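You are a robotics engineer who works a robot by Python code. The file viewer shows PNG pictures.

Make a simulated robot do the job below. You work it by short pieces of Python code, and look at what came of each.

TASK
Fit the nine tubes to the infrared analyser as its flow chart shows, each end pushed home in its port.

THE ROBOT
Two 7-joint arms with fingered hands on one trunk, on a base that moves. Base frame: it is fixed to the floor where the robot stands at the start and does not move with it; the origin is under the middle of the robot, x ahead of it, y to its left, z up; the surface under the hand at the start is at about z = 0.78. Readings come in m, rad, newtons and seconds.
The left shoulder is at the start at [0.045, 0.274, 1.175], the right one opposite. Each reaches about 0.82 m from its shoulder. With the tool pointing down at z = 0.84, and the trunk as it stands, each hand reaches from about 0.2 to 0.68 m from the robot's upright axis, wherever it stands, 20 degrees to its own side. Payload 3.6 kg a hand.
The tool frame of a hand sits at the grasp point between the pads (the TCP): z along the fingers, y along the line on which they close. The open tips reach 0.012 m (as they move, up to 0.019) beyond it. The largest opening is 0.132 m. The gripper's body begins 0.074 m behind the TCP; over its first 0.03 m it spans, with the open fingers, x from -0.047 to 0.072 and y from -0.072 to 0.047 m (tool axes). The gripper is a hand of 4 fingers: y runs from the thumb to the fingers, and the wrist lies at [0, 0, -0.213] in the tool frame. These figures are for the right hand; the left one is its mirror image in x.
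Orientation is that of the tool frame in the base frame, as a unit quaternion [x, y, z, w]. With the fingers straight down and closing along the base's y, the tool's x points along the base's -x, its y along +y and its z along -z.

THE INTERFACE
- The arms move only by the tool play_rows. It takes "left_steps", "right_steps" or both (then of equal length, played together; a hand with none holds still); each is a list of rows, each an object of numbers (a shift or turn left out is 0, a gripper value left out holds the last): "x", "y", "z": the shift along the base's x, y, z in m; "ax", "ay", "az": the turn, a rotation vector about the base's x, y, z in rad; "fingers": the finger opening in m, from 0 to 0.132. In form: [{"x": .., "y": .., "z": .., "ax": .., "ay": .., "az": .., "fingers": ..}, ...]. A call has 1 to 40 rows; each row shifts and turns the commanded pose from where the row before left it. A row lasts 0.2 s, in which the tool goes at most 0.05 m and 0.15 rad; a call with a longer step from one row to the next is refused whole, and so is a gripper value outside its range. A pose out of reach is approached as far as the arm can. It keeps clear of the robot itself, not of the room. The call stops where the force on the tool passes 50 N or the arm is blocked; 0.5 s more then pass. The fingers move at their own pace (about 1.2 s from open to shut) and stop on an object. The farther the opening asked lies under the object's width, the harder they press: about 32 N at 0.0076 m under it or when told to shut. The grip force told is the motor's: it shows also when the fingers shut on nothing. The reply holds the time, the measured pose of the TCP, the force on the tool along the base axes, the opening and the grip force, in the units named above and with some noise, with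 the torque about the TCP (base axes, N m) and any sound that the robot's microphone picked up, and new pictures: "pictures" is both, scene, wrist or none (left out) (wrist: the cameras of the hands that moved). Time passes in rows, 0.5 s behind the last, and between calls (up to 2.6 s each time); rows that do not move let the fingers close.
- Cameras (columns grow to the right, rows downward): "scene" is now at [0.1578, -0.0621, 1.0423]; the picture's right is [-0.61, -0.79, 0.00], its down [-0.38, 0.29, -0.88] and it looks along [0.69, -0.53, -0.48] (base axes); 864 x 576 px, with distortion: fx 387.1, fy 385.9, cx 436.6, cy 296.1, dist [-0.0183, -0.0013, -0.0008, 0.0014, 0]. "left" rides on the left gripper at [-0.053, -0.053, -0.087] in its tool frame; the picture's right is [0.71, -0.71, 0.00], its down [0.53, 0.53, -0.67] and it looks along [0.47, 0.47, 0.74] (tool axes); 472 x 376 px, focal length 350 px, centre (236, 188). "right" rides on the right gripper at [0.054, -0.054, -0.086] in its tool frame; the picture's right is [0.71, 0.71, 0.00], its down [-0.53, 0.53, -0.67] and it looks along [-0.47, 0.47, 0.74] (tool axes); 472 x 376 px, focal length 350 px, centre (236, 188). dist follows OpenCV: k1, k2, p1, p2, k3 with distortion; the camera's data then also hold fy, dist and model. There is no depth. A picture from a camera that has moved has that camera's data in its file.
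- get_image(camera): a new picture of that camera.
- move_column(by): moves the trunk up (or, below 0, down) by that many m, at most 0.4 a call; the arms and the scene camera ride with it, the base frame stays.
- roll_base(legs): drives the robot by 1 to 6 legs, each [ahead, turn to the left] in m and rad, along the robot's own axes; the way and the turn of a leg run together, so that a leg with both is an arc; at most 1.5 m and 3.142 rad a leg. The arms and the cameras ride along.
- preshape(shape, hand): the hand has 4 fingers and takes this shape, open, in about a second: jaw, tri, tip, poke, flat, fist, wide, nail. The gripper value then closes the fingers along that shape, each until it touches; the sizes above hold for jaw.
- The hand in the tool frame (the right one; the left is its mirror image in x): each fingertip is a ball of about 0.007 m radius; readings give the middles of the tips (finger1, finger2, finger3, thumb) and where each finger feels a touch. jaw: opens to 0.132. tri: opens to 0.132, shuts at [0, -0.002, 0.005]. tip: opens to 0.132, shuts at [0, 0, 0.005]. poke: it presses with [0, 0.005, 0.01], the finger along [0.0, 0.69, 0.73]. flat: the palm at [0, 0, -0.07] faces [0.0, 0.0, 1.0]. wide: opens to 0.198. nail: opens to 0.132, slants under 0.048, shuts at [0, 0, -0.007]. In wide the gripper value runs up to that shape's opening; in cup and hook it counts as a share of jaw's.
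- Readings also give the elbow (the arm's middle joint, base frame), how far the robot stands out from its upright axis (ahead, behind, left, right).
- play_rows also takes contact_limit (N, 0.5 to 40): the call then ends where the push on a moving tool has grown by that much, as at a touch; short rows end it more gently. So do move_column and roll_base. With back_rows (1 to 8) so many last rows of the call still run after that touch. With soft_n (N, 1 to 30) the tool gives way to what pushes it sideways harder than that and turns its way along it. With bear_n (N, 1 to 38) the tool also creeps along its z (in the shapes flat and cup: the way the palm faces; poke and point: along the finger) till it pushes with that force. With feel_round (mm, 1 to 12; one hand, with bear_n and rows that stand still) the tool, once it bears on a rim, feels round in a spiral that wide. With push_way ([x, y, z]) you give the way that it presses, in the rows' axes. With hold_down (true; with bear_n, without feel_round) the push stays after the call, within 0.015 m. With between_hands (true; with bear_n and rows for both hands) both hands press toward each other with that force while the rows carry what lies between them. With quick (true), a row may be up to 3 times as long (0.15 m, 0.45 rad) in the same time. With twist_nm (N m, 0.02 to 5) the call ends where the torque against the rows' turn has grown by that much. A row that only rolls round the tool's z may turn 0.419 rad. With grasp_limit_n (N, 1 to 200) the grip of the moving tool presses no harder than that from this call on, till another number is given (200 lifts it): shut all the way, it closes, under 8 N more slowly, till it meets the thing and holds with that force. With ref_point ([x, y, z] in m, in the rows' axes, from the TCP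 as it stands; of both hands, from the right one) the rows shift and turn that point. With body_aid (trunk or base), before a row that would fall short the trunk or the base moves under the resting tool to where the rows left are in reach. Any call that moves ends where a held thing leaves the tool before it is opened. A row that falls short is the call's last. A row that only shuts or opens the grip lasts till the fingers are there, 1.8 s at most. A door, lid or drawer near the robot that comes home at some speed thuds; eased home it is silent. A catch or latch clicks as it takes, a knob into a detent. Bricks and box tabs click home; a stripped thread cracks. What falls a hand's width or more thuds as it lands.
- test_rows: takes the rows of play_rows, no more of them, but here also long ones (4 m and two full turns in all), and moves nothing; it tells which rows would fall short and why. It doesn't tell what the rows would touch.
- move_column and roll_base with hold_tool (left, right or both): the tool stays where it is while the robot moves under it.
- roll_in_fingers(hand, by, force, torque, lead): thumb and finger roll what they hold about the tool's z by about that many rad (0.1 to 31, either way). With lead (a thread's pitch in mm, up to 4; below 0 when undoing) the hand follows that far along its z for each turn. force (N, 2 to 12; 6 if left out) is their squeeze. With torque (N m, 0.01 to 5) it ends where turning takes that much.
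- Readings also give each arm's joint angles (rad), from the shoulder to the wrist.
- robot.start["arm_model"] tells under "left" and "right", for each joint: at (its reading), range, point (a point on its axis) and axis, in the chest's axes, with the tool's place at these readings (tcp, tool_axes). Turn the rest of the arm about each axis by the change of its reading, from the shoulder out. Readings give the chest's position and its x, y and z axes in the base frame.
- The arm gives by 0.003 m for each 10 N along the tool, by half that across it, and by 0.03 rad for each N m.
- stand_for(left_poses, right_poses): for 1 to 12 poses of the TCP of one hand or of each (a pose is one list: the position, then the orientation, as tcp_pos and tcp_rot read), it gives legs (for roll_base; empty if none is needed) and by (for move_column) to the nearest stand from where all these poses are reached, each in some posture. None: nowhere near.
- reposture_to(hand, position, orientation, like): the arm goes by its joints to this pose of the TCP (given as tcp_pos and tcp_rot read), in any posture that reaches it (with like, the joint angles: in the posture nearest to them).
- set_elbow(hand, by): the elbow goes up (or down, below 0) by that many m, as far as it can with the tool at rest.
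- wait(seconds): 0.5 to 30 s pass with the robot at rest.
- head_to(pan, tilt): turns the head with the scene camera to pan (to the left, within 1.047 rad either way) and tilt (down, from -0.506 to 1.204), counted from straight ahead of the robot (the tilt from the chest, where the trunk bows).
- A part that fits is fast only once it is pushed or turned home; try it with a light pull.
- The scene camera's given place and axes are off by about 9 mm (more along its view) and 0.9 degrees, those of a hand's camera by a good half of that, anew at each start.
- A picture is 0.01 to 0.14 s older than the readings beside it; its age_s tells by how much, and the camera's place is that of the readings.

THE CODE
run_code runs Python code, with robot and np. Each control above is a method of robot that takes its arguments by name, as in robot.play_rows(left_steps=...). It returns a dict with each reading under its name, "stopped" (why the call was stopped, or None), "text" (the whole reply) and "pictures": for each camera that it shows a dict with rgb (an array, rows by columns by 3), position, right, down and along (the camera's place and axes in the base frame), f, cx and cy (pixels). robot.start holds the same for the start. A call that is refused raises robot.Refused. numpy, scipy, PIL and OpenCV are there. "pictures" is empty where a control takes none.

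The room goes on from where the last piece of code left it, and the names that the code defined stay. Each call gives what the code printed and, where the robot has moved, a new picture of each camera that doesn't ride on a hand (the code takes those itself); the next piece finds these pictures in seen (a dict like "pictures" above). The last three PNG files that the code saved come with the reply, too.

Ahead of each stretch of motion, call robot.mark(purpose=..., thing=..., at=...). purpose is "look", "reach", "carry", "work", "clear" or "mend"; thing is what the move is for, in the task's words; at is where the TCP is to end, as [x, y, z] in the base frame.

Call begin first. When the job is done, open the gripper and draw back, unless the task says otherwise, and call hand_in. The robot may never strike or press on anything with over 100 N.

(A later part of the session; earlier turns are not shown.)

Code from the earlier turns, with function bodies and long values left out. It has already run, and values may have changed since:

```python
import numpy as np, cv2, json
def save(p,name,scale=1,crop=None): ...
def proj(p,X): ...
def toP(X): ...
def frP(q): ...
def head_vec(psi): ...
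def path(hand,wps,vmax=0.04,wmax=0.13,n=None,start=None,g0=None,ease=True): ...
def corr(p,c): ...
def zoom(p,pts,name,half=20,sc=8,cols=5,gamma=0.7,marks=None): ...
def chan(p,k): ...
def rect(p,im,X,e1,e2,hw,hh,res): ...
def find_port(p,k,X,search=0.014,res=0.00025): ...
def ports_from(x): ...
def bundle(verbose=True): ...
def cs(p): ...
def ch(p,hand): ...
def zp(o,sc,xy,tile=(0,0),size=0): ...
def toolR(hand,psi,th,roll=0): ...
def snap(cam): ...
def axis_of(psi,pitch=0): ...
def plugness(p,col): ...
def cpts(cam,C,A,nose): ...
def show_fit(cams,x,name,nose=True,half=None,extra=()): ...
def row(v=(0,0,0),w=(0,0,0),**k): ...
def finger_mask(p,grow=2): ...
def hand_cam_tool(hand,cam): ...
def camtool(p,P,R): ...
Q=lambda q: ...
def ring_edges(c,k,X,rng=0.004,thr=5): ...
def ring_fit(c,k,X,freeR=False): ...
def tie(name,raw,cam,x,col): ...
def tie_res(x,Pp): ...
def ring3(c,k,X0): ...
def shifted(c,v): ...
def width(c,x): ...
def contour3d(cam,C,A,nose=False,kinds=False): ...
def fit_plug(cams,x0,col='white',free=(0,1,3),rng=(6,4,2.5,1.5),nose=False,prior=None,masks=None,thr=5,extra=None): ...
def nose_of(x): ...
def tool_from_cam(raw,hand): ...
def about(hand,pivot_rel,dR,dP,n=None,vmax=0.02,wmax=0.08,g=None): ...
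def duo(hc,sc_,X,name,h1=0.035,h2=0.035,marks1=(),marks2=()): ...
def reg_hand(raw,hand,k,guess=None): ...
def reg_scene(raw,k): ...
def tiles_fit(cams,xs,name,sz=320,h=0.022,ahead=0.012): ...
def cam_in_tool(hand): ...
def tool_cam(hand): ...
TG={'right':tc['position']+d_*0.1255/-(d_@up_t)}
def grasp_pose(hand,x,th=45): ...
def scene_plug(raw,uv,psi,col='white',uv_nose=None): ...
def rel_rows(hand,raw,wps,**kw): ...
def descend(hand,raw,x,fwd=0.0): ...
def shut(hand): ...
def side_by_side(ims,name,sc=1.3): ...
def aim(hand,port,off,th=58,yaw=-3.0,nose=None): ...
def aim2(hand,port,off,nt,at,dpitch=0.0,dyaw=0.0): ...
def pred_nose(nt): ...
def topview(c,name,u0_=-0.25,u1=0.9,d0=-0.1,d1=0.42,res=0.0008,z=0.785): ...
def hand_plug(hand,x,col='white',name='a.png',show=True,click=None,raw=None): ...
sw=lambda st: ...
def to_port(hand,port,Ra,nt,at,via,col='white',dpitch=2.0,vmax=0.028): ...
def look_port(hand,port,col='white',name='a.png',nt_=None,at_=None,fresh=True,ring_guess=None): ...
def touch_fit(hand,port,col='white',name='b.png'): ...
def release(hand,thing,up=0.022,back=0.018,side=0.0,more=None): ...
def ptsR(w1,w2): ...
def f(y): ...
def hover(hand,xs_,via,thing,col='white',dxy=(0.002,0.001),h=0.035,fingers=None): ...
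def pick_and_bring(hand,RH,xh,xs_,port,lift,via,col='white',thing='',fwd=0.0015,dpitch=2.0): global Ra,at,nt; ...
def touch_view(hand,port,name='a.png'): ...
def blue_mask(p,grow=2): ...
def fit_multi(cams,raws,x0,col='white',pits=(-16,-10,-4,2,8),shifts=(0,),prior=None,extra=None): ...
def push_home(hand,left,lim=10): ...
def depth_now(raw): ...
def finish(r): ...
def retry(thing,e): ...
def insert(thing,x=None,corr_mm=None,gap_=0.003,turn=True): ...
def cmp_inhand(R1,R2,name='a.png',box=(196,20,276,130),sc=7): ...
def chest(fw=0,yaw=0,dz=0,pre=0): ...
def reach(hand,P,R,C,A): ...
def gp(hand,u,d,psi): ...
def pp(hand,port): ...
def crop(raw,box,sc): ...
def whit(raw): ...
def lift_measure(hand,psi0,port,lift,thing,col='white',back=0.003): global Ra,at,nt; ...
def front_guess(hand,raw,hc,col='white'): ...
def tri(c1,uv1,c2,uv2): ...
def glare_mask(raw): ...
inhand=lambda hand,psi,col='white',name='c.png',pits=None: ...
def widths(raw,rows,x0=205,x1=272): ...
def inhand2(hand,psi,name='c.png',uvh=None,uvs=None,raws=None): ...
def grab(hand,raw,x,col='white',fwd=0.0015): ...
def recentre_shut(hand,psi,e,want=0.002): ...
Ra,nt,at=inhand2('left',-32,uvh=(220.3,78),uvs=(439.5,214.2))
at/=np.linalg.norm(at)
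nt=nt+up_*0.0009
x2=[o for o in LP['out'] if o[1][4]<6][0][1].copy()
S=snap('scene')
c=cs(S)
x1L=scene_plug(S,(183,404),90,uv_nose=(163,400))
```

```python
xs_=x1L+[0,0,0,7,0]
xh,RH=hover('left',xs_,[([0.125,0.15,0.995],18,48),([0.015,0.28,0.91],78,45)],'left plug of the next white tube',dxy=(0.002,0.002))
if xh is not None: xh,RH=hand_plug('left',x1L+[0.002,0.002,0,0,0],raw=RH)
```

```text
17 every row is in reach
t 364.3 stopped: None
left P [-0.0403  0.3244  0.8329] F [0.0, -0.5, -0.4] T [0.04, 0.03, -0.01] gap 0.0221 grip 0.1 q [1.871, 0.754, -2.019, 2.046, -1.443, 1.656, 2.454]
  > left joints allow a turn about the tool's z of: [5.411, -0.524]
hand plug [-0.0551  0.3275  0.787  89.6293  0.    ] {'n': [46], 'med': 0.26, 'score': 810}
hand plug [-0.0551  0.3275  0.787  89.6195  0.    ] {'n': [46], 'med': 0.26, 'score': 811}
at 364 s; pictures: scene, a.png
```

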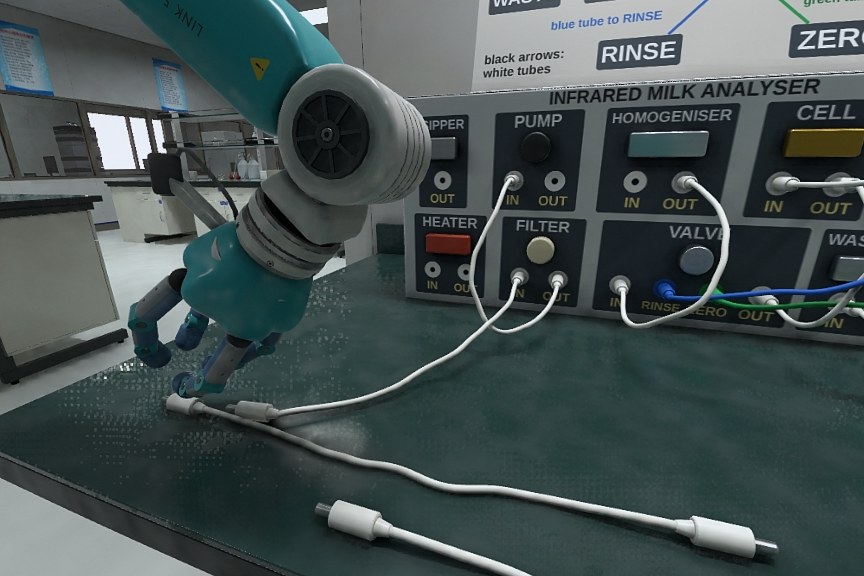

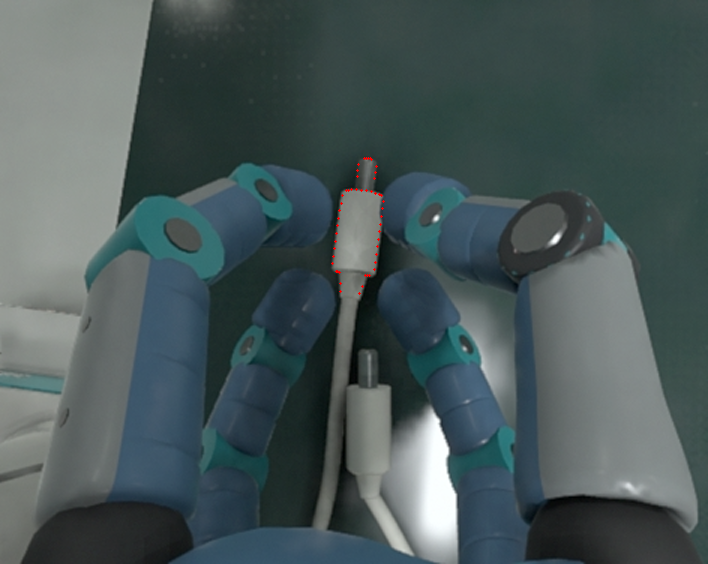

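```python
def grab(hand,raw,x,col='white',fwd=0.0016,dpsi=0):
    def virt(x,ps): 
        v=x.copy();v[3]=ps;v[:3]=toP(frP(x[:3])+(head_vec(ps)-head_vec(x[3]))*0.017);return v
    ps=x[3]+dpsi;r=descend(hand,raw,virt(x,ps),fwd);Ra=r['pictures'][hand];ca=ch(Ra,hand)
    xx,i=fit_plug([ca],x,col=col,nose=True,masks=[finger_mask(Ra,2)|glare_mask(Ra)]);uv=proj(ca,frP(virt(xx,ps)[:3]))
    want=proj(tool_cam(hand),TG[hand]);e=(uv-want)*(0.1376 if hand=='left' else 0.1255)/350
    print('at touch',uv.round(1),xx[3].round(1),i,round(ca['position'][2],4),e);globals()['TOUCH']=(xx,Ra,e)
    if abs(e[0])>0.0028 or not(-0.0005<e[1]<0.004) or i['score']<400 or not r['stopped'] or abs(ca['position'][2]-0.9245)>0.0016:
        print('OFF TARGET',e);side_by_side([Ra],'b.png',1.6);return None
    if abs(e[0])>0.0012 or not(0.0013<e[1]<0.0029): return recentre_shut(hand,ps,e)
    r=shut(hand);side_by_side([Ra,r['pictures'][hand]],'b.png',1.0)
    ft=np.array(r[hand+'_fingertips']);w=abs(ft[1,1])+abs(ft[2,0]);print('lower tips',round(w,4),'finger1 z',ft[0,2])
    if not(0.0192<w<0.0225) or ft[0,2]>0.0075: print('CHECK SET');return None
    return r
r=grab('left',RH,xh,dpsi=6)
if r: lift_measure('left',xh[3]+6,'HEAT_OUT',[([-0.025,0.305,0.86],92,45),([0.0,0.25,0.875],92,45)],'tube end to HEATER OUT')
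```

```text
t 366.5 stopped: stopped in row 8 (left hand): the force on the tool changed by as much as was asked; the commanded pose now lies on the row's line, as far along as the tool got
left P [-0.0393  0.3245  0.7981] F [-0.3, -0.4, 1.7] T [-0.04, -0.01, -0.02] gap 0.022 grip 0.0 q [1.803, 0.71, -2.046, 2.025, -1.52, 1.616, 2.471]
  > left_touch: [-, [0.0042, 0.0214, 0.0097], [0.0226, 0.003, 0.0093], -]
  > left joints allow a turn about the tool's z of: [5.411, -0.524]
  > stopped in row 8 (left hand): the force on the tool changed by as much as was asked; the commanded pose now lies on the row's line, as far along as the tool got
at touch [236.5 141.4] 90.4 {'n': [40], 'med': 0.21, 'score': 670} 0.9246 [-0.0005  0.0012]
t 368.7 stopped: None
left P [-0.0389  0.3251  0.7984] F [-0.3, 0.3, 4.4] T [0.04, -0.01, -0.01] gap 0.0031 grip 5.0 q [1.801, 0.709, -2.047, 2.025, -1.52, 1.616, 2.473]
  > left_touch: [[-0.0034, -0.0015, 0.0077], [0.0024, 0.0081, 0.0063], [0.0074, 0.0032, 0.0061], [-0.0001, -0.0029, 0.0071]]
  > left joints allow a turn about the tool's z of: [5.411, -0.524]
[[-0.0069  0.0006  0.0063]
 [ 0.0003  0.0102  0.0048]
 [ 0.0116 -0.0002  0.0049]
 [-0.0003 -0.0056  0.0052]] lower tips 0.0218
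t 370.6 stopped: None
left P [-0.0008  0.2515  0.8716] F [-0.2, 0.1, 0.0] T [0.02, 0.0, -0.03] gap 0.0022 grip 16.9 q [1.92, 0.668, -1.941, 1.78, -1.428, 1.74, 2.169]
  > left_touch: [-, [0.0031, 0.0072, 0.0098], [0.0086, 0.0031, 0.0095], -]
  > left joints allow a turn about the tool's z of: [5.061, -0.873]
[[-0.0048, -0.0003, 0.0055], [0.0002, 0.0084, 0.0051], [0.0082, 0.0002, 0.005], [0.0001, -0.0037, 0.0026]]
964 [-0.0213  0.2528  0.8592 89.8604 -2.9144] [32, 26] 0.29 0
964 [-0.0213  0.2528  0.8592 89.8656 -2.9106] [32, 26] 0.29 0
934 [-0.0196  0.2528  0.8588 90.4735 -1.3294] [29, 28] 0.22 -0.002
nose [-0.0141 -0.0152  0.0403] axis [-0.4531 -0.4989  0.7388] along 0.0437 pinch height -0.0117 rel pitch -2.7
at 371 s; pictures: scene, b.png, c.png
```

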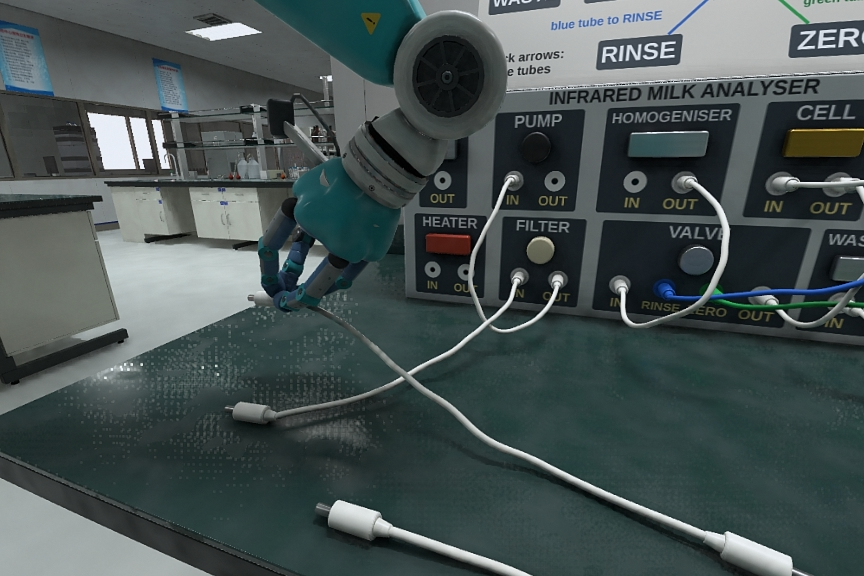

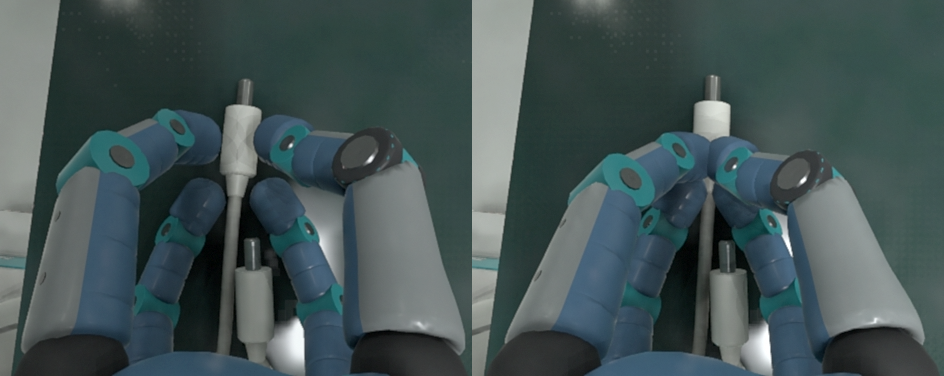

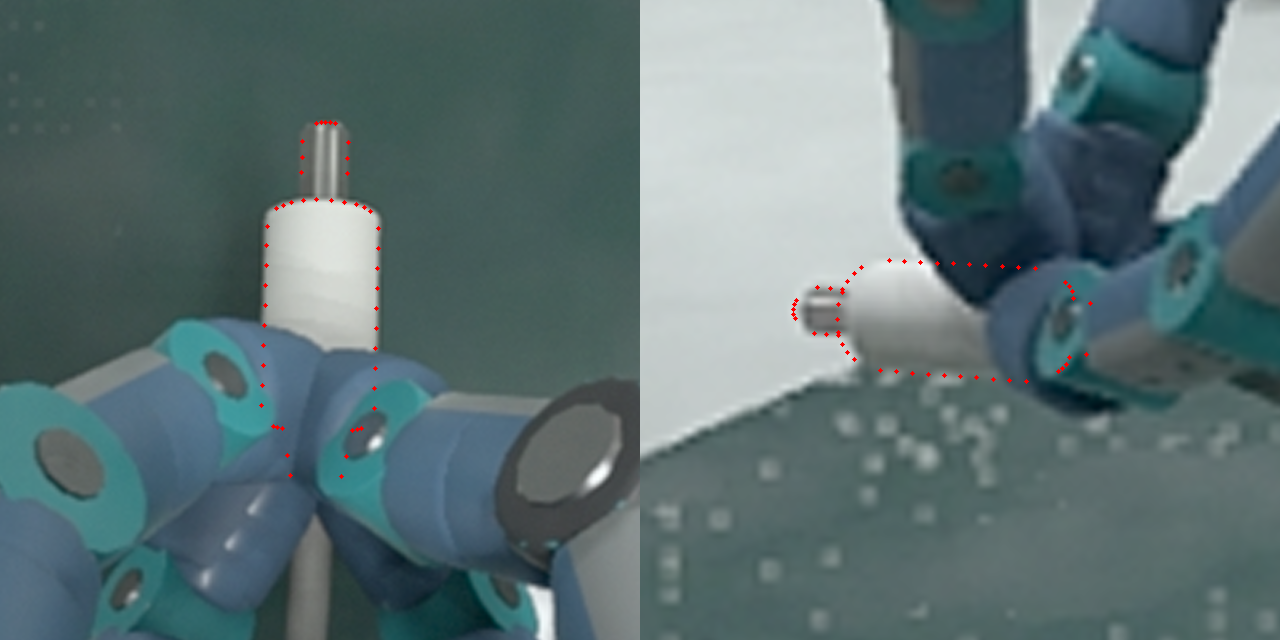

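```python
to_port('left','HEAT_OUT',Ra,nt,at,[([0.02,0.175,0.88],48,46),([0.066,0.112,0.86],12,48)])
cmp_inhand(Ra,LP['raw'],name='b.png',box=(198,50,278,146))
```

```text
[ 1.8573 49.6617] [0.0948 0.0538 0.8418]
16 every row is in reach
t 374.8 stopped: None
left P [0.0992 0.0524 0.8412] F [0.2, 0.2, 0.1] T [0.0, 0.01, -0.03] gap 0.0021 grip 21.1 q [1.862, 0.677, -2.077, 1.677, -2.419, 0.883, 1.211]
  > left_touch: [-, [0.0036, 0.0062, 0.0092], [0.0071, 0.0032, 0.0088], -]
  > left joints allow a turn about the tool's z of: [4.712, -2.618]
[[-0.0048, -0.0003, 0.0055], [0.0002, 0.0084, 0.0051], [0.0082, 0.0002, 0.005], [0.0001, -0.0037, 0.0026]]
ring [-0.8 -0.1 -1. ] (48, 0.03)
655 [1.2 5.2] [33] 0.16 nose-port mm [2.  7.5 2.2]
553 [6.6 4.5] [33] 0.31 nose-port mm [-0.2  7.5  1.7]
541 [2.5 4.4] [33] 0.22 nose-port mm [1.5 7.4 1.5]
predicted [ 2.8  7.7 -0.4]
[(80, np.float64(243.1), np.float64(2.22)), (86, np.float64(243.0), np.float64(2.25)), (92, np.float64(240.5), np.float64(7.08)), (98, np.float64(240.7), np.float64(20.3)), (104, np.float64(239.4), np.float64(35.4)), (110, np.float64(239.2), np.float64(35.49)), (116, np.float64(239.1), np.float64(35.61)), (122, np.float64(239.0), np.float64(35.61)), (128, np.float64(239.0), np.float64(35.66)), (134, np.float64(238.8), np.float64(35.88))]
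[(80, np.float64(239.3), np.float64(3.16)), (86, np.float64(239.2), np.float64(3.13)), (92, np.float64(239.1), np.float64(3.1)), (98, np.float64(238.4), np.float64(27.17)), (104, np.float64(238.3), np.float64(35.74)), (110, np.float64(238.2), np.float64(35.83)), (116, np.float64(238.2), np.float64(35.83)), (122, np.float64(238.1), np.float64(35.76)), (128, np.float64(238.1), np.float64(35.7)), (134, np.float64(238.1), np.float64(35.68))]
at 375 s; pictures: scene, a.png, b.png
```

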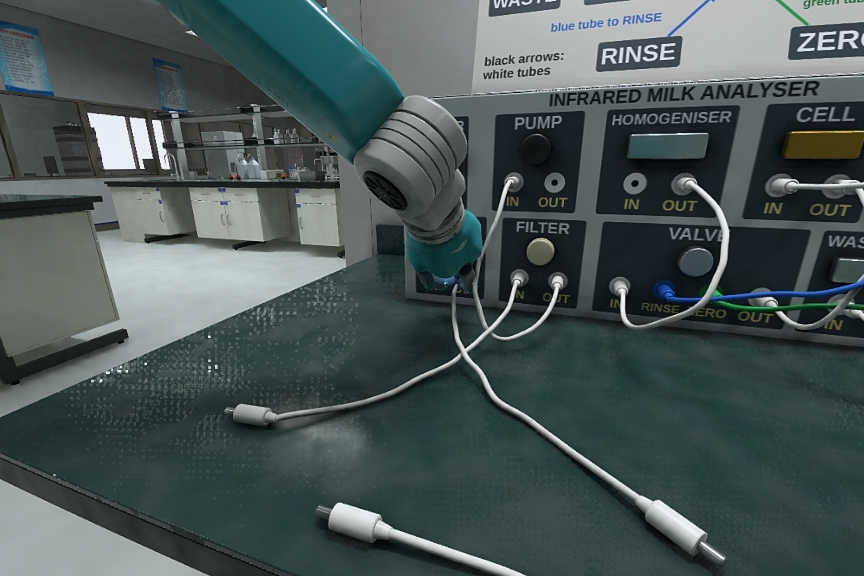

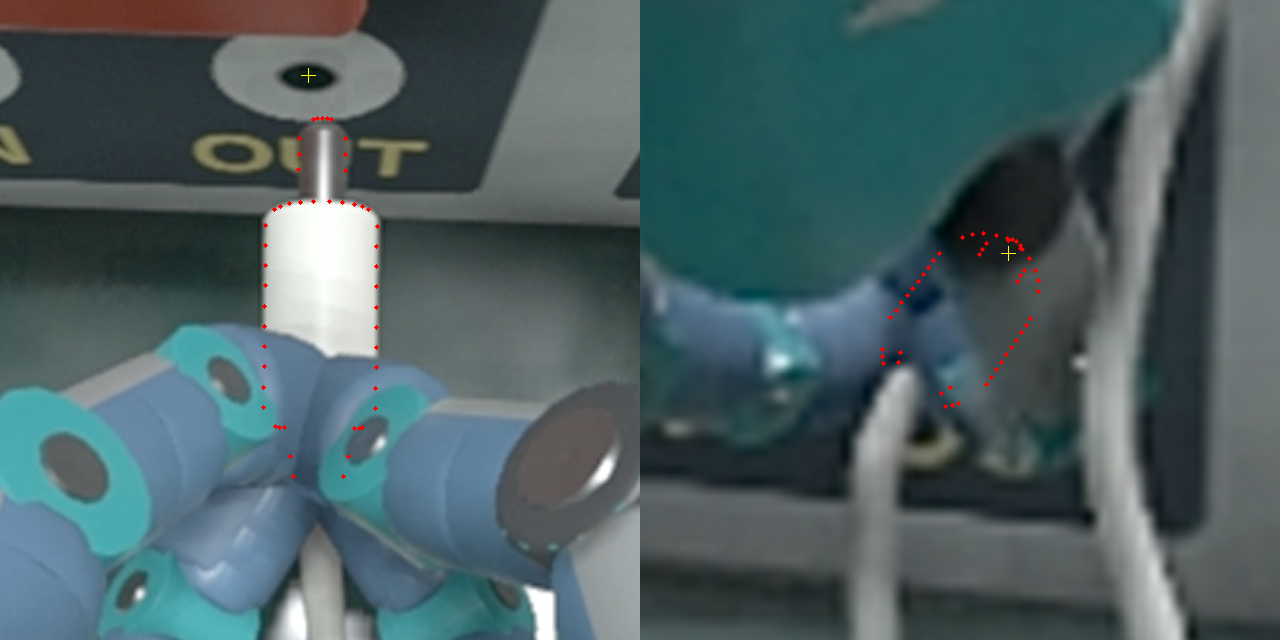

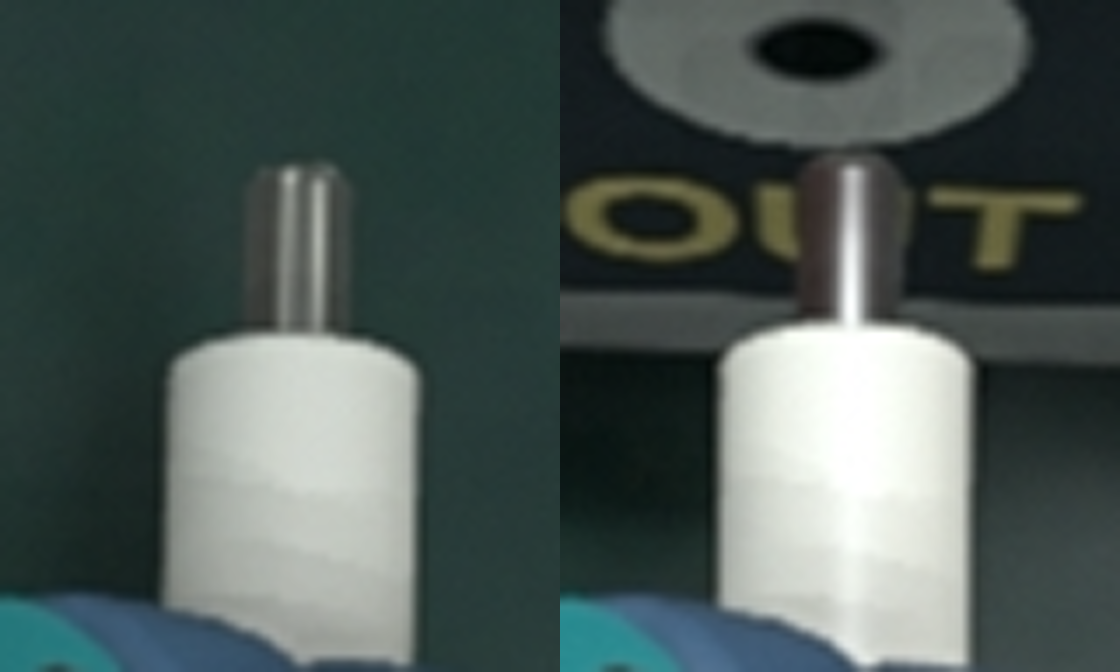

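```python
x2=LP['x'].copy();x2[4]=3.2
r=insert('tube end into HEATER OUT',x=x2,corr_mm=[2.0,7.4,0.8])
```

```text
t 377.5 stopped: None
left P [0.0951 0.0319 0.8421] F [-4.7, -1.0, -1.8] T [-0.04, -0.01, 0.02] gap 0.0018 grip 30.1 q [1.88, 0.663, -2.105, 1.566, -2.278, 0.754, 1.073]
  > left_touch: [-, [0.0029, 0.007, 0.0091], [0.0075, 0.0034, 0.0103], -]
  > left joints allow a turn about the tool's z of: [4.538, -2.967]
  > heard: snap
nose (if fixed in hand) mm [ -1.3 -12.4   1.7]
at 378 s; pictures: scene, a.png
```

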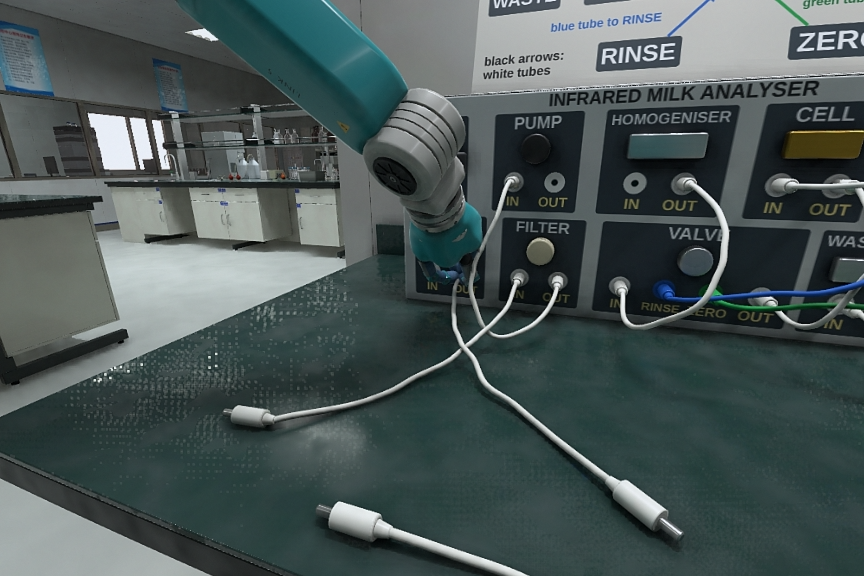

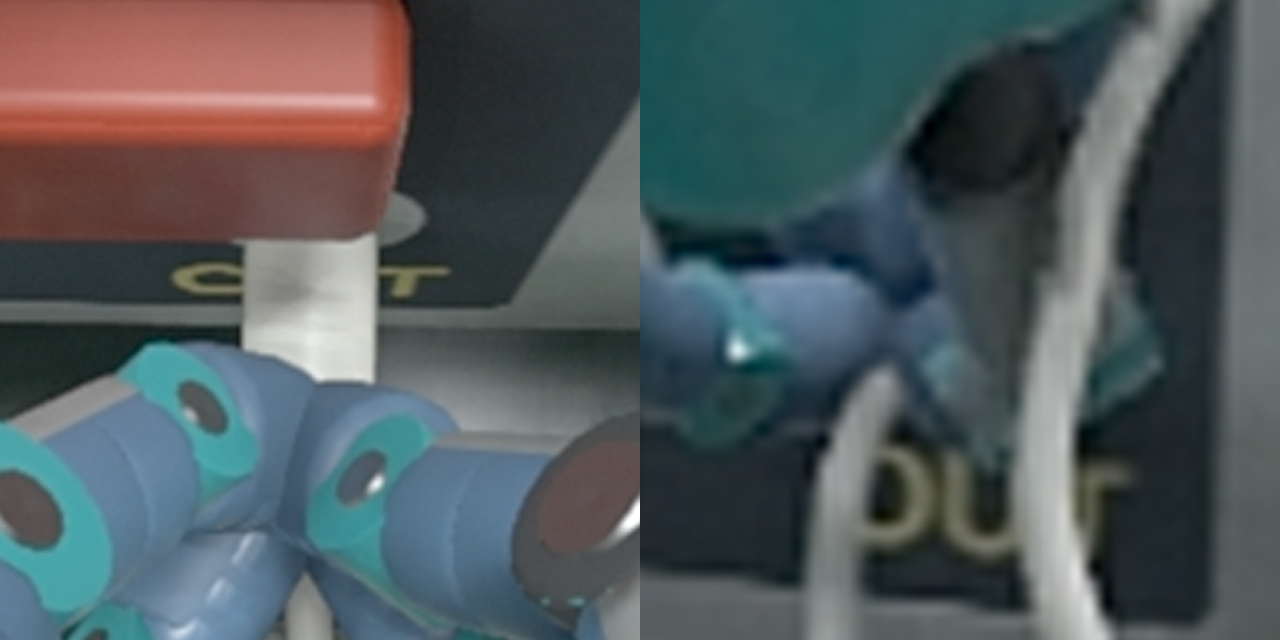

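```python
r=release('left','tube end in HEATER OUT',up=0.024,back=0.018,side=-0.012)
S=snap('scene');xs_=scene_plug(S,(640,505),-125,uv_nose=(680,535))
xh,RH=hover('left',xs_,[([0.062,0.125,0.89],-10,48),([0.09,0.22,0.89],-55,46),([0.2,0.28,0.868],-105,45)],'free end of the HEATER OUT tube',dxy=(0.001,0.002))
```

```text
t 379.0 stopped: None
left P [0.0821 0.0479 0.8672] F [0.4, -0.5, 0.0] T [-0.01, 0.02, -0.03] gap 0.0229 grip 0.1 q [1.936, 0.745, -2.098, 1.681, -2.271, 0.791, 1.068]
  > left joints allow a turn about the tool's z of: [4.538, -2.967]
scene plug [   0.2824    0.3137    0.7865 -133.4265    0.    ] {'n': [47], 'med': 0.23, 'score': 818}
21 every row is in reach
t 383.7 stopped: None
left P [0.2717 0.304  0.8333] F [0.5, 0.1, 0.5] T [0.0, 0.0, -0.01] gap 0.0229 grip 0.0 q [2.096, 0.346, -2.395, 1.506, -2.723, -0.92, 0.094]
  > left joints allow a turn about the tool's z of: [3.142, -2.967]
hand plug [   0.2832    0.3145    0.787  -133.0396    0.    ] {'n': [43], 'med': 0.36, 'score': 828}
at 384 s; pictures: scene, a.png
```

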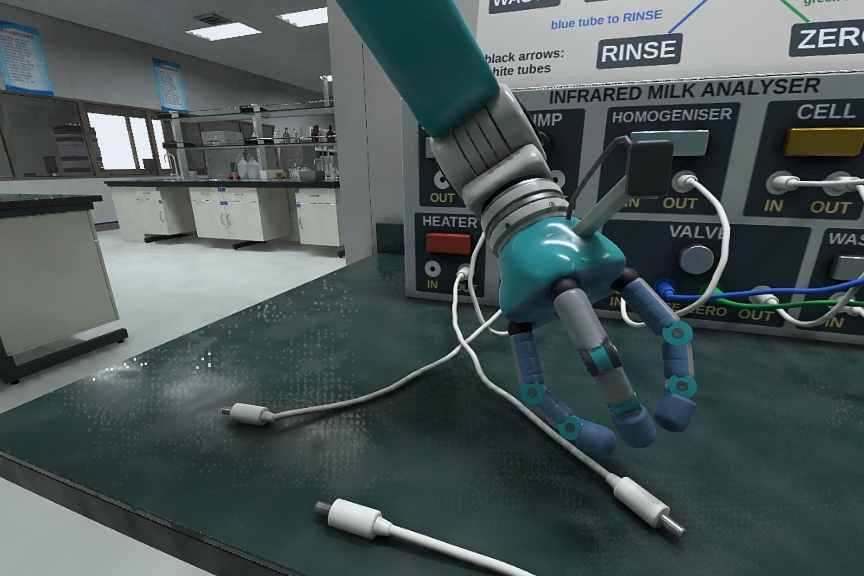

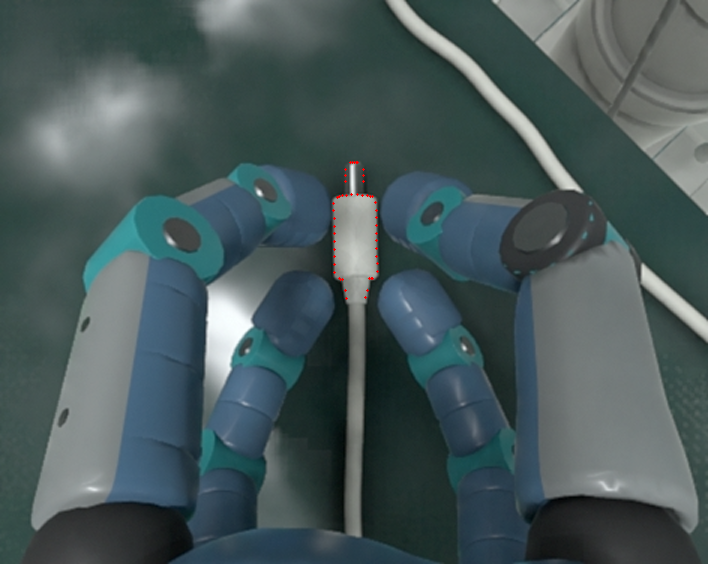

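```python
def test_plan(hand,wps,**kw):
    rows=path(hand,wps,vmax=0.045,wmax=0.14,ease=False);t=robot.test_rows(**{hand+'_steps':rows})['text'];print(len(rows),t[:600]);return t.startswith('every')
W=lambda p,ps,th: (frP(p),toolR('left',ps,th),None)
Pg,Rg=grasp_pose('left',xh)
test_plan('left',[(Pg,Rg,None),W([0.262,0.255,0.875],-100,45),W([0.272,0.175,0.955],-50,48),W([0.294,0.075,0.97],0,51),W([0.294,0.03,0.967],0,51)])
```

```text
19 every row is in reach
left fingertips at the last pose, as now bent (base frame): [[0.649, -0.467, 0.974], [0.634, -0.46, 0.954], [0.624, -0.484, 0.954], [0.639, -0.49, 0.973]]
at 384 s; pictures: scene
```

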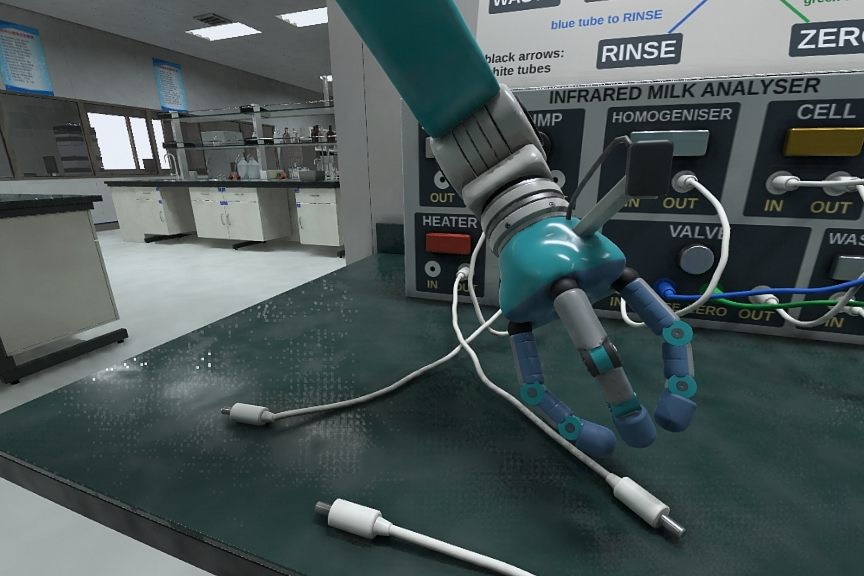

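```python
r=grab('left',RH,xh)
if r: lift_measure('left',xh[3],'HOM_IN',[([0.268,0.28,0.85],-120,45),([0.262,0.255,0.878],-98,45)],'tube from HEATER OUT to HOMOGENISER IN')
```

```text
t 386.0 stopped: stopped in row 8 (left hand): the force on the tool changed by as much as was asked; the commanded pose now lies on the row's line, as far along as the tool got
left P [0.2706 0.3033 0.799 ] F [1.1, -0.4, 2.4] T [0.05, -0.03, 0.0] gap 0.0216 grip 0.0 q [2.025, 0.314, -2.403, 1.473, -2.723, -0.874, 0.061]
  > left_touch: [-, [0.004, 0.022, 0.0091], [0.0225, 0.0053, 0.0088], -]
  > left joints allow a turn about the tool's z of: [3.142, -2.967]
  > stopped in row 8 (left hand): the force on the tool changed by as much as was asked; the commanded pose now lies on the row's line, as far along as the tool got
at touch [239.3 142.3] -132.2 {'n': [41], 'med': 0.39, 'score': 673} 0.9251 [0.0005 0.0015]
t 388.3 stopped: None
left P [0.27   0.3024 0.7986] F [0.1, -0.4, 6.2] T [-0.04, 0.03, 0.01] gap 0.0011 grip 12.0 q [2.021, 0.314, -2.403, 1.471, -2.723, -0.876, 0.059]
  > left_touch: [-, [0.0033, 0.0085, 0.009], [0.0075, 0.0032, 0.0088], -]
  > left joints allow a turn about the tool's z of: [3.142, -2.967]
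[[-0.0056, 0.0001, 0.0058], [0.0001, 0.0098, 0.0046], [0.0096, 0.0004, 0.0053], [-0.0003, -0.0056, 0.0051]]
lower tips 0.0194 finger1 z 0.0058
t 390.3 stopped: None
left P [0.2622 0.2561 0.8773] F [-0.1, 0.7, 0.5] T [-0.01, -0.01, -0.02] gap 0.001 grip 21.3 q [2.208, 0.567, -2.379, 1.794, -2.414, -0.483, 0.236]
  > left_touch: [-, [0.0044, 0.0087, 0.0103], [0.0076, 0.0042, 0.0102], -]
  > left joints allow a turn about the tool's z of: [3.491, -2.967]
[[-0.0056, 0.0001, 0.0058], [0.0003, 0.0102, 0.0051], [0.0085, -0.0003, 0.0047], [0.0005, -0.0014, 0.0036]]
930 [  0.2801   0.2577   0.8642 -96.7604  -3.7972] [32, 31] 0.37 -0.002
924 [  0.2801   0.2576   0.8642 -96.9     -3.721 ] [32, 30] 0.34 -0.002
922 [  0.2801   0.2576   0.8642 -96.9018  -3.7175] [32, 30] 0.34 -0.002
nose [-0.015  -0.0124  0.0412] axis [-0.4793 -0.4506  0.7531] along 0.0438 pinch height -0.0124 rel pitch -3.9
at 390 s; pictures: scene, b.png, c.png
```

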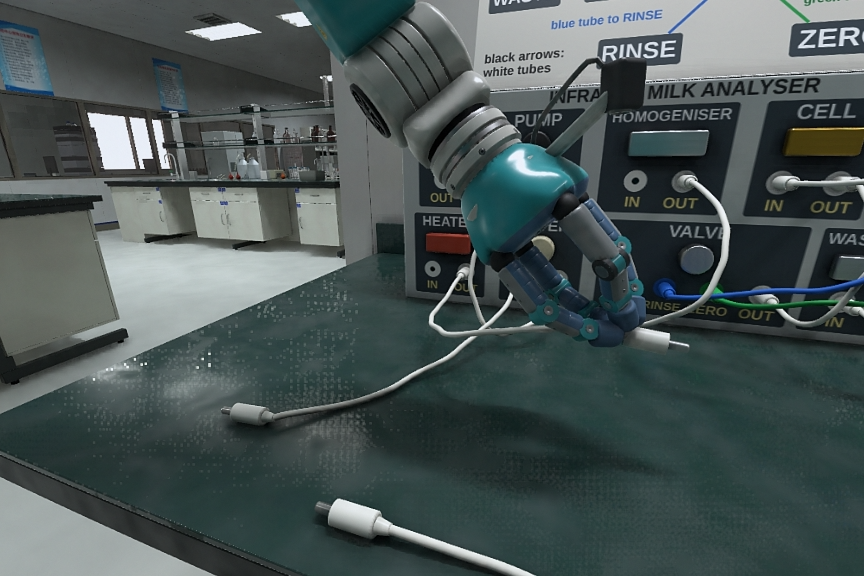

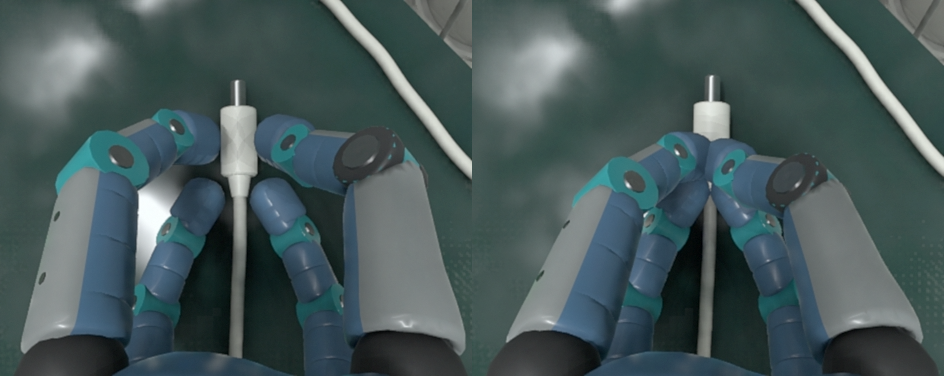

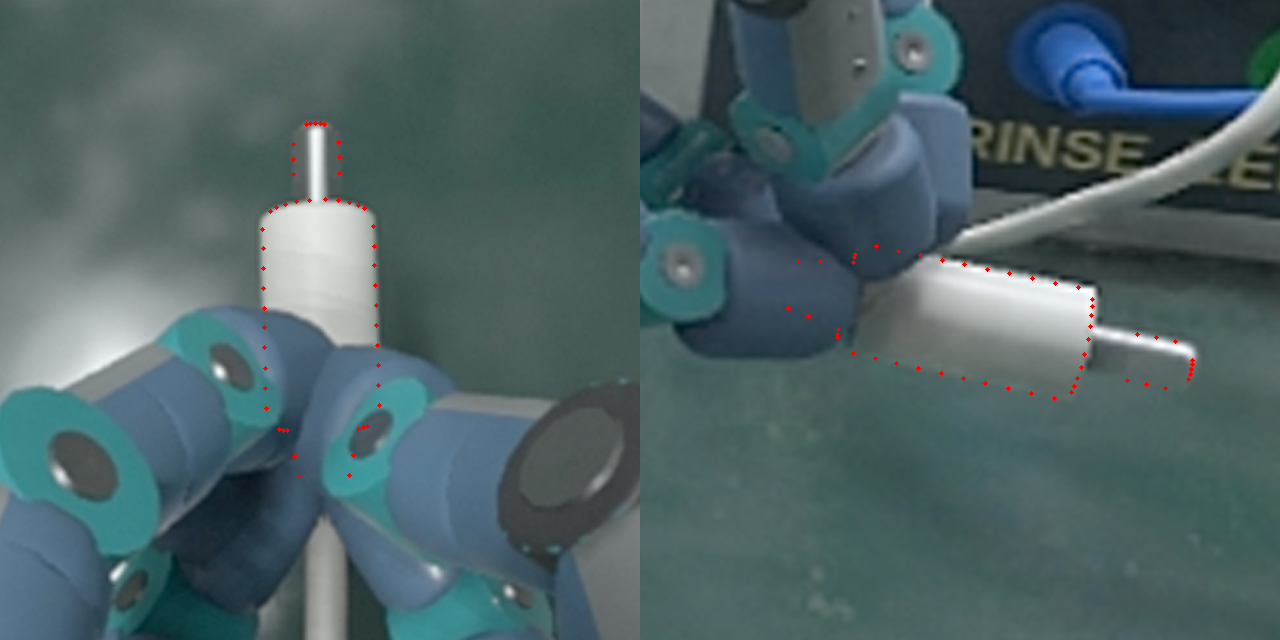

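```python
to_port('left','HOM_IN',Ra,nt,at,[([0.27,0.18,0.95],-52,48),([0.285,0.115,0.972],-14,50)])
cmp_inhand(Ra,LP['raw'],name='b.png',box=(198,50,278,146))
```

```text
[-1.1636 50.8744] [0.2944 0.0542 0.9672]
16 every row is in reach
t 393.9 stopped: None
left P [0.2929 0.0528 0.9636] F [0.0, -0.4, -0.7] T [0.01, 0.01, 0.03] gap 0.0009 grip 20.5 q [2.086, 0.297, -1.862, 1.279, -1.932, 1.012, 0.866]
  > left_touch: [-, [0.0033, 0.0086, 0.0098], [0.0085, 0.004, 0.0093], -]
  > left joints allow a turn about the tool's z of: [2.618, -2.618]
[[-0.0056, 0.0001, 0.0058], [0.0003, 0.0102, 0.0051], [0.0085, -0.0003, 0.0047], [0.0005, -0.0014, 0.0036]]
ring [ 0.5 -0.4  0.5] (47, 0.05)
592 [-0.   4.4] [31] 0.1 nose-port mm [-2.8  8.9 -0.5]
580 [-0.4 14.7] [31] 0.23 nose-port mm [-2.8 10.7  7.4]
493 [2.2 4.1] [29] 0.15 nose-port mm [-3.6  8.9 -0.7]
predicted [-2.8  9.1 -2.5]
[(80, np.float64(234.7), np.float64(4.11)), (86, np.float64(234.7), np.float64(3.93)), (92, np.float64(234.7), np.float64(3.9)), (98, np.float64(234.8), np.float64(3.89)), (104, np.float64(235.3), np.float64(33.4)), (110, np.float64(235.0), np.float64(35.23)), (116, np.float64(235.1), np.float64(35.09)), (122, np.float64(235.3), np.float64(35.23)), (128, np.float64(235.5), np.float64(35.35)), (134, np.float64(240.3), np.float64(26.11))]
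[(80, np.float64(234.6), np.float64(3.18)), (86, np.float64(234.6), np.float64(3.26)), (92, np.float64(234.7), np.float64(3.25)), (98, np.float64(239.5), np.float64(12.08)), (104, np.float64(235.0), np.float64(35.8)), (110, np.float64(235.0), np.float64(35.75)), (116, np.float64(235.0), np.float64(35.79)), (122, np.float64(235.2), np.float64(35.76)), (128, np.float64(235.3), np.float64(35.98)), (134, np.float64(240.5), np.float64(26.51))]
at 394 s; pictures: scene, a.png, b.png
```

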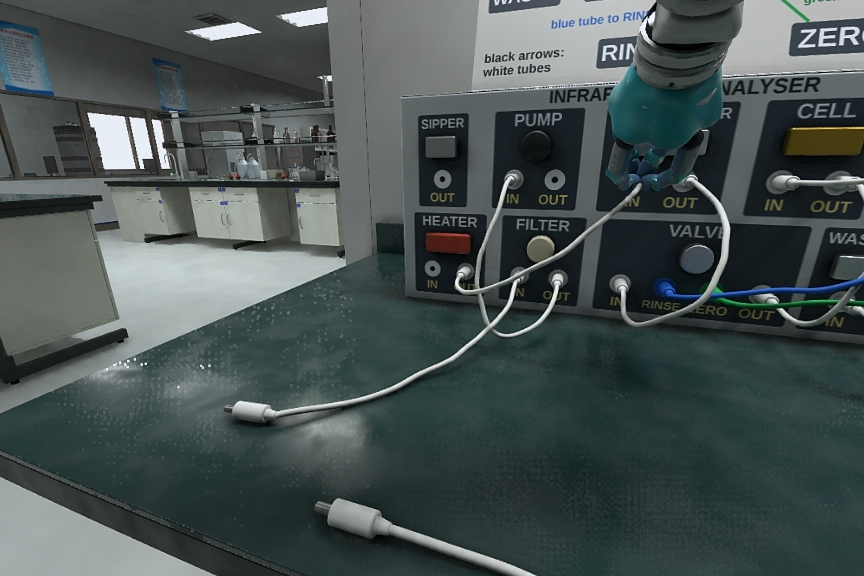

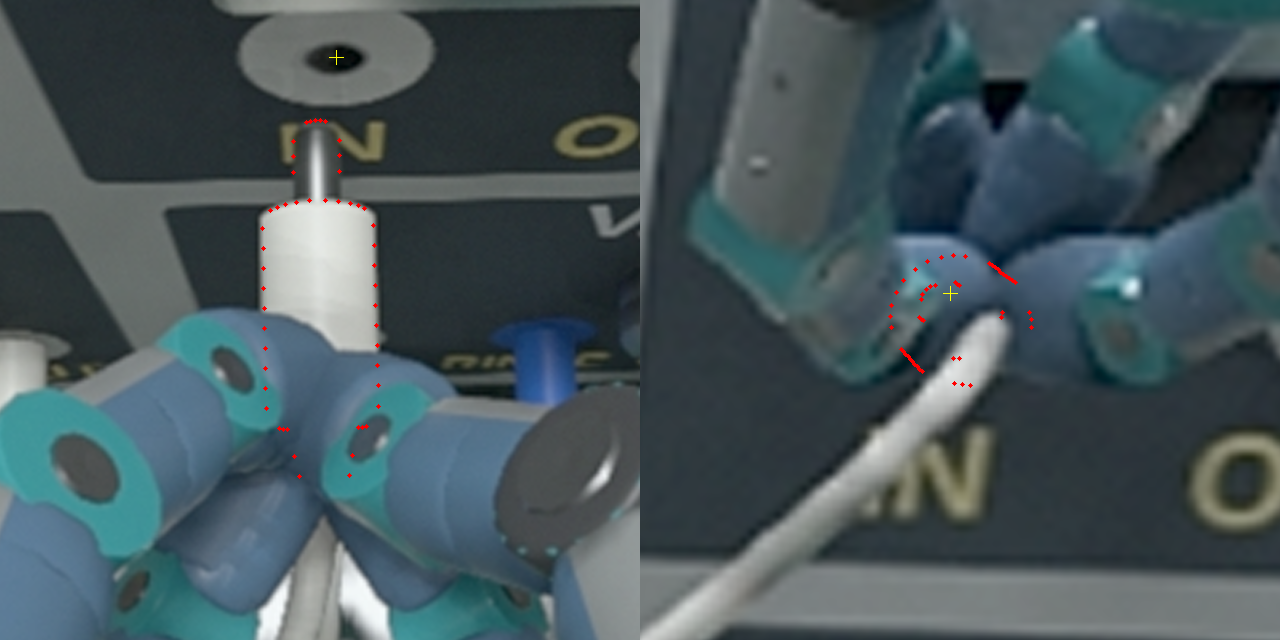

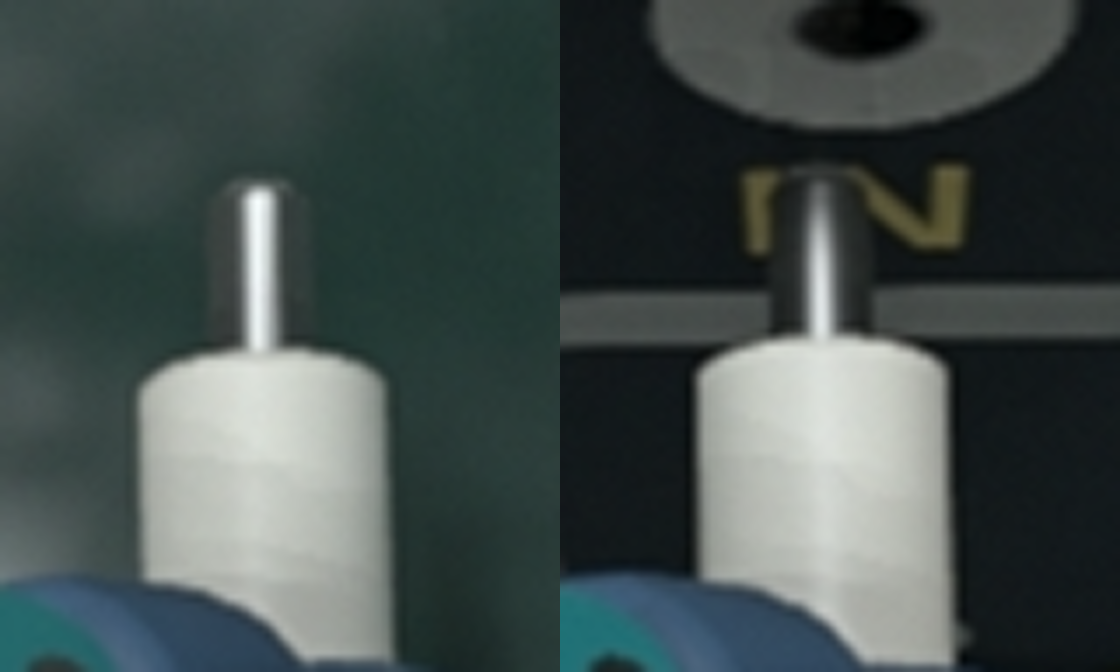

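```python
x2=LP['x'].copy();x2[4]=3.5
r=insert('tube end into HOMOGENISER IN',x=x2,corr_mm=[-2.7,8.9,-0.8])
```

```text
t 396.8 stopped: stopped in row 11 (left hand): the force on the tool changed by as much as was asked; the commanded pose now lies on the row's line, as far along as the tool got
left P [0.2963 0.0315 0.9678] F [-2.8, 2.2, -0.9] T [0.04, -0.05, 0.0] gap 0.001 grip 30.1 q [2.044, 0.258, -1.82, 1.1, -1.822, 0.998, 0.672]
  > left_touch: [-, [0.0038, 0.0077, 0.011], [0.0081, 0.0036, 0.0105], -]
  > left joints allow a turn about the tool's z of: [3.665, -2.443]
  > heard: snap
  > stopped in row 11 (left hand): the force on the tool changed by as much as was asked; the commanded pose now lies on the row's line, as far along as the tool got
nose (if fixed in hand) mm [ -0.6 -12.6   0.9]
at 397 s; pictures: scene, a.png
```

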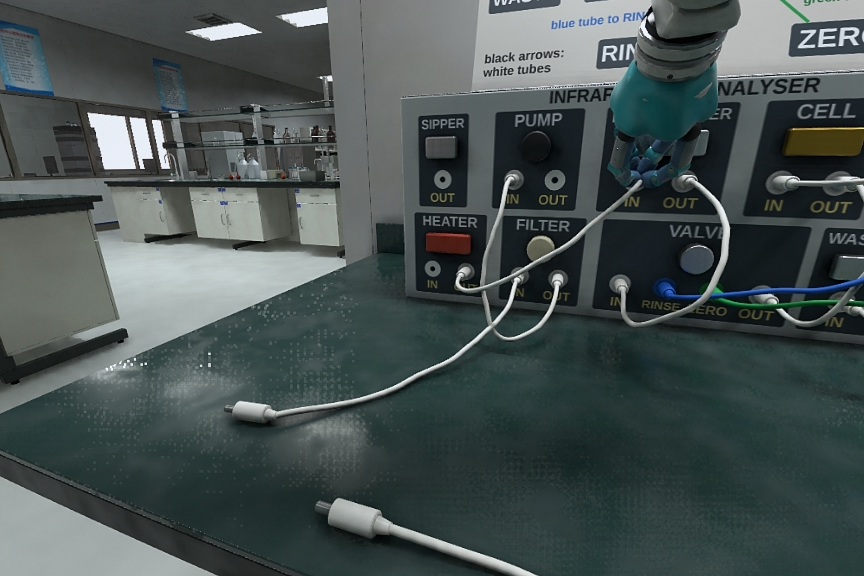

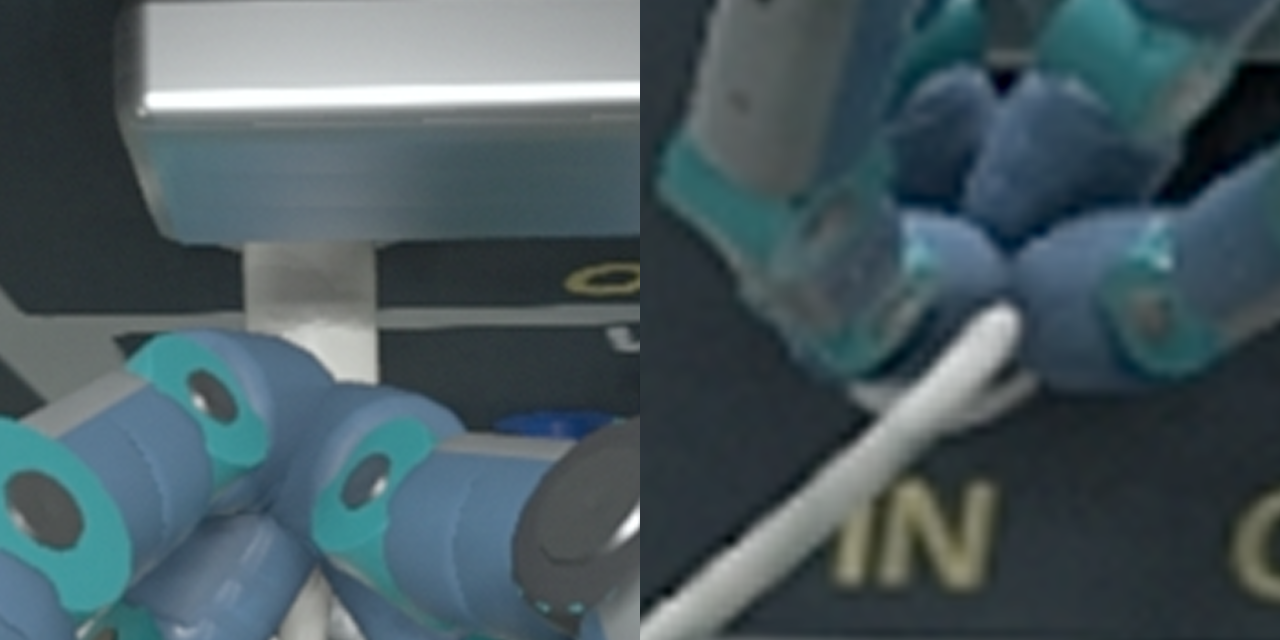

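```python
r=release('left','tube end in HOMOGENISER IN',up=0.016,back=0.028,side=-0.003)
S=snap('scene');xs_=scene_plug(S,(352,517),90,uv_nose=(316,507))
xh,RH=hover('left',xs_,[([0.275,0.14,1.0],12,48),([0.2,0.30,0.92],66,45)],'left plug of the last loose tube',dxy=(0.002,0.002))
```

```text
t 398.2 stopped: None
left P [0.2924 0.0582 0.9851] F [-0.1, -0.1, 0.3] T [-0.05, -0.02, -0.04] gap 0.0225 grip 0.1 q [2.105, 0.321, -1.81, 1.255, -1.827, 1.047, 0.749]
  > left joints allow a turn about the tool's z of: [3.665, -2.793]
scene plug [ 0.1325  0.3764  0.7865 89.8417  0.    ] {'n': [51], 'med': 0.13, 'score': 1118}
15 every row is in reach
t 401.6 stopped: None
left P [0.1512 0.3816 0.8341] F [-0.4, 0.7, 0.5] T [0.0, -0.01, 0.0] gap 0.0225 grip 0.1 q [2.025, 0.162, -1.887, 1.789, -1.129, 1.627, 2.583]
  > left joints allow a turn about the tool's z of: [5.585, -0.175]
hand plug [ 0.1326  0.3793  0.787  89.7573  0.    ] {'n': [42], 'med': 0.25, 'score': 686}
at 402 s; pictures: scene, a.png
```

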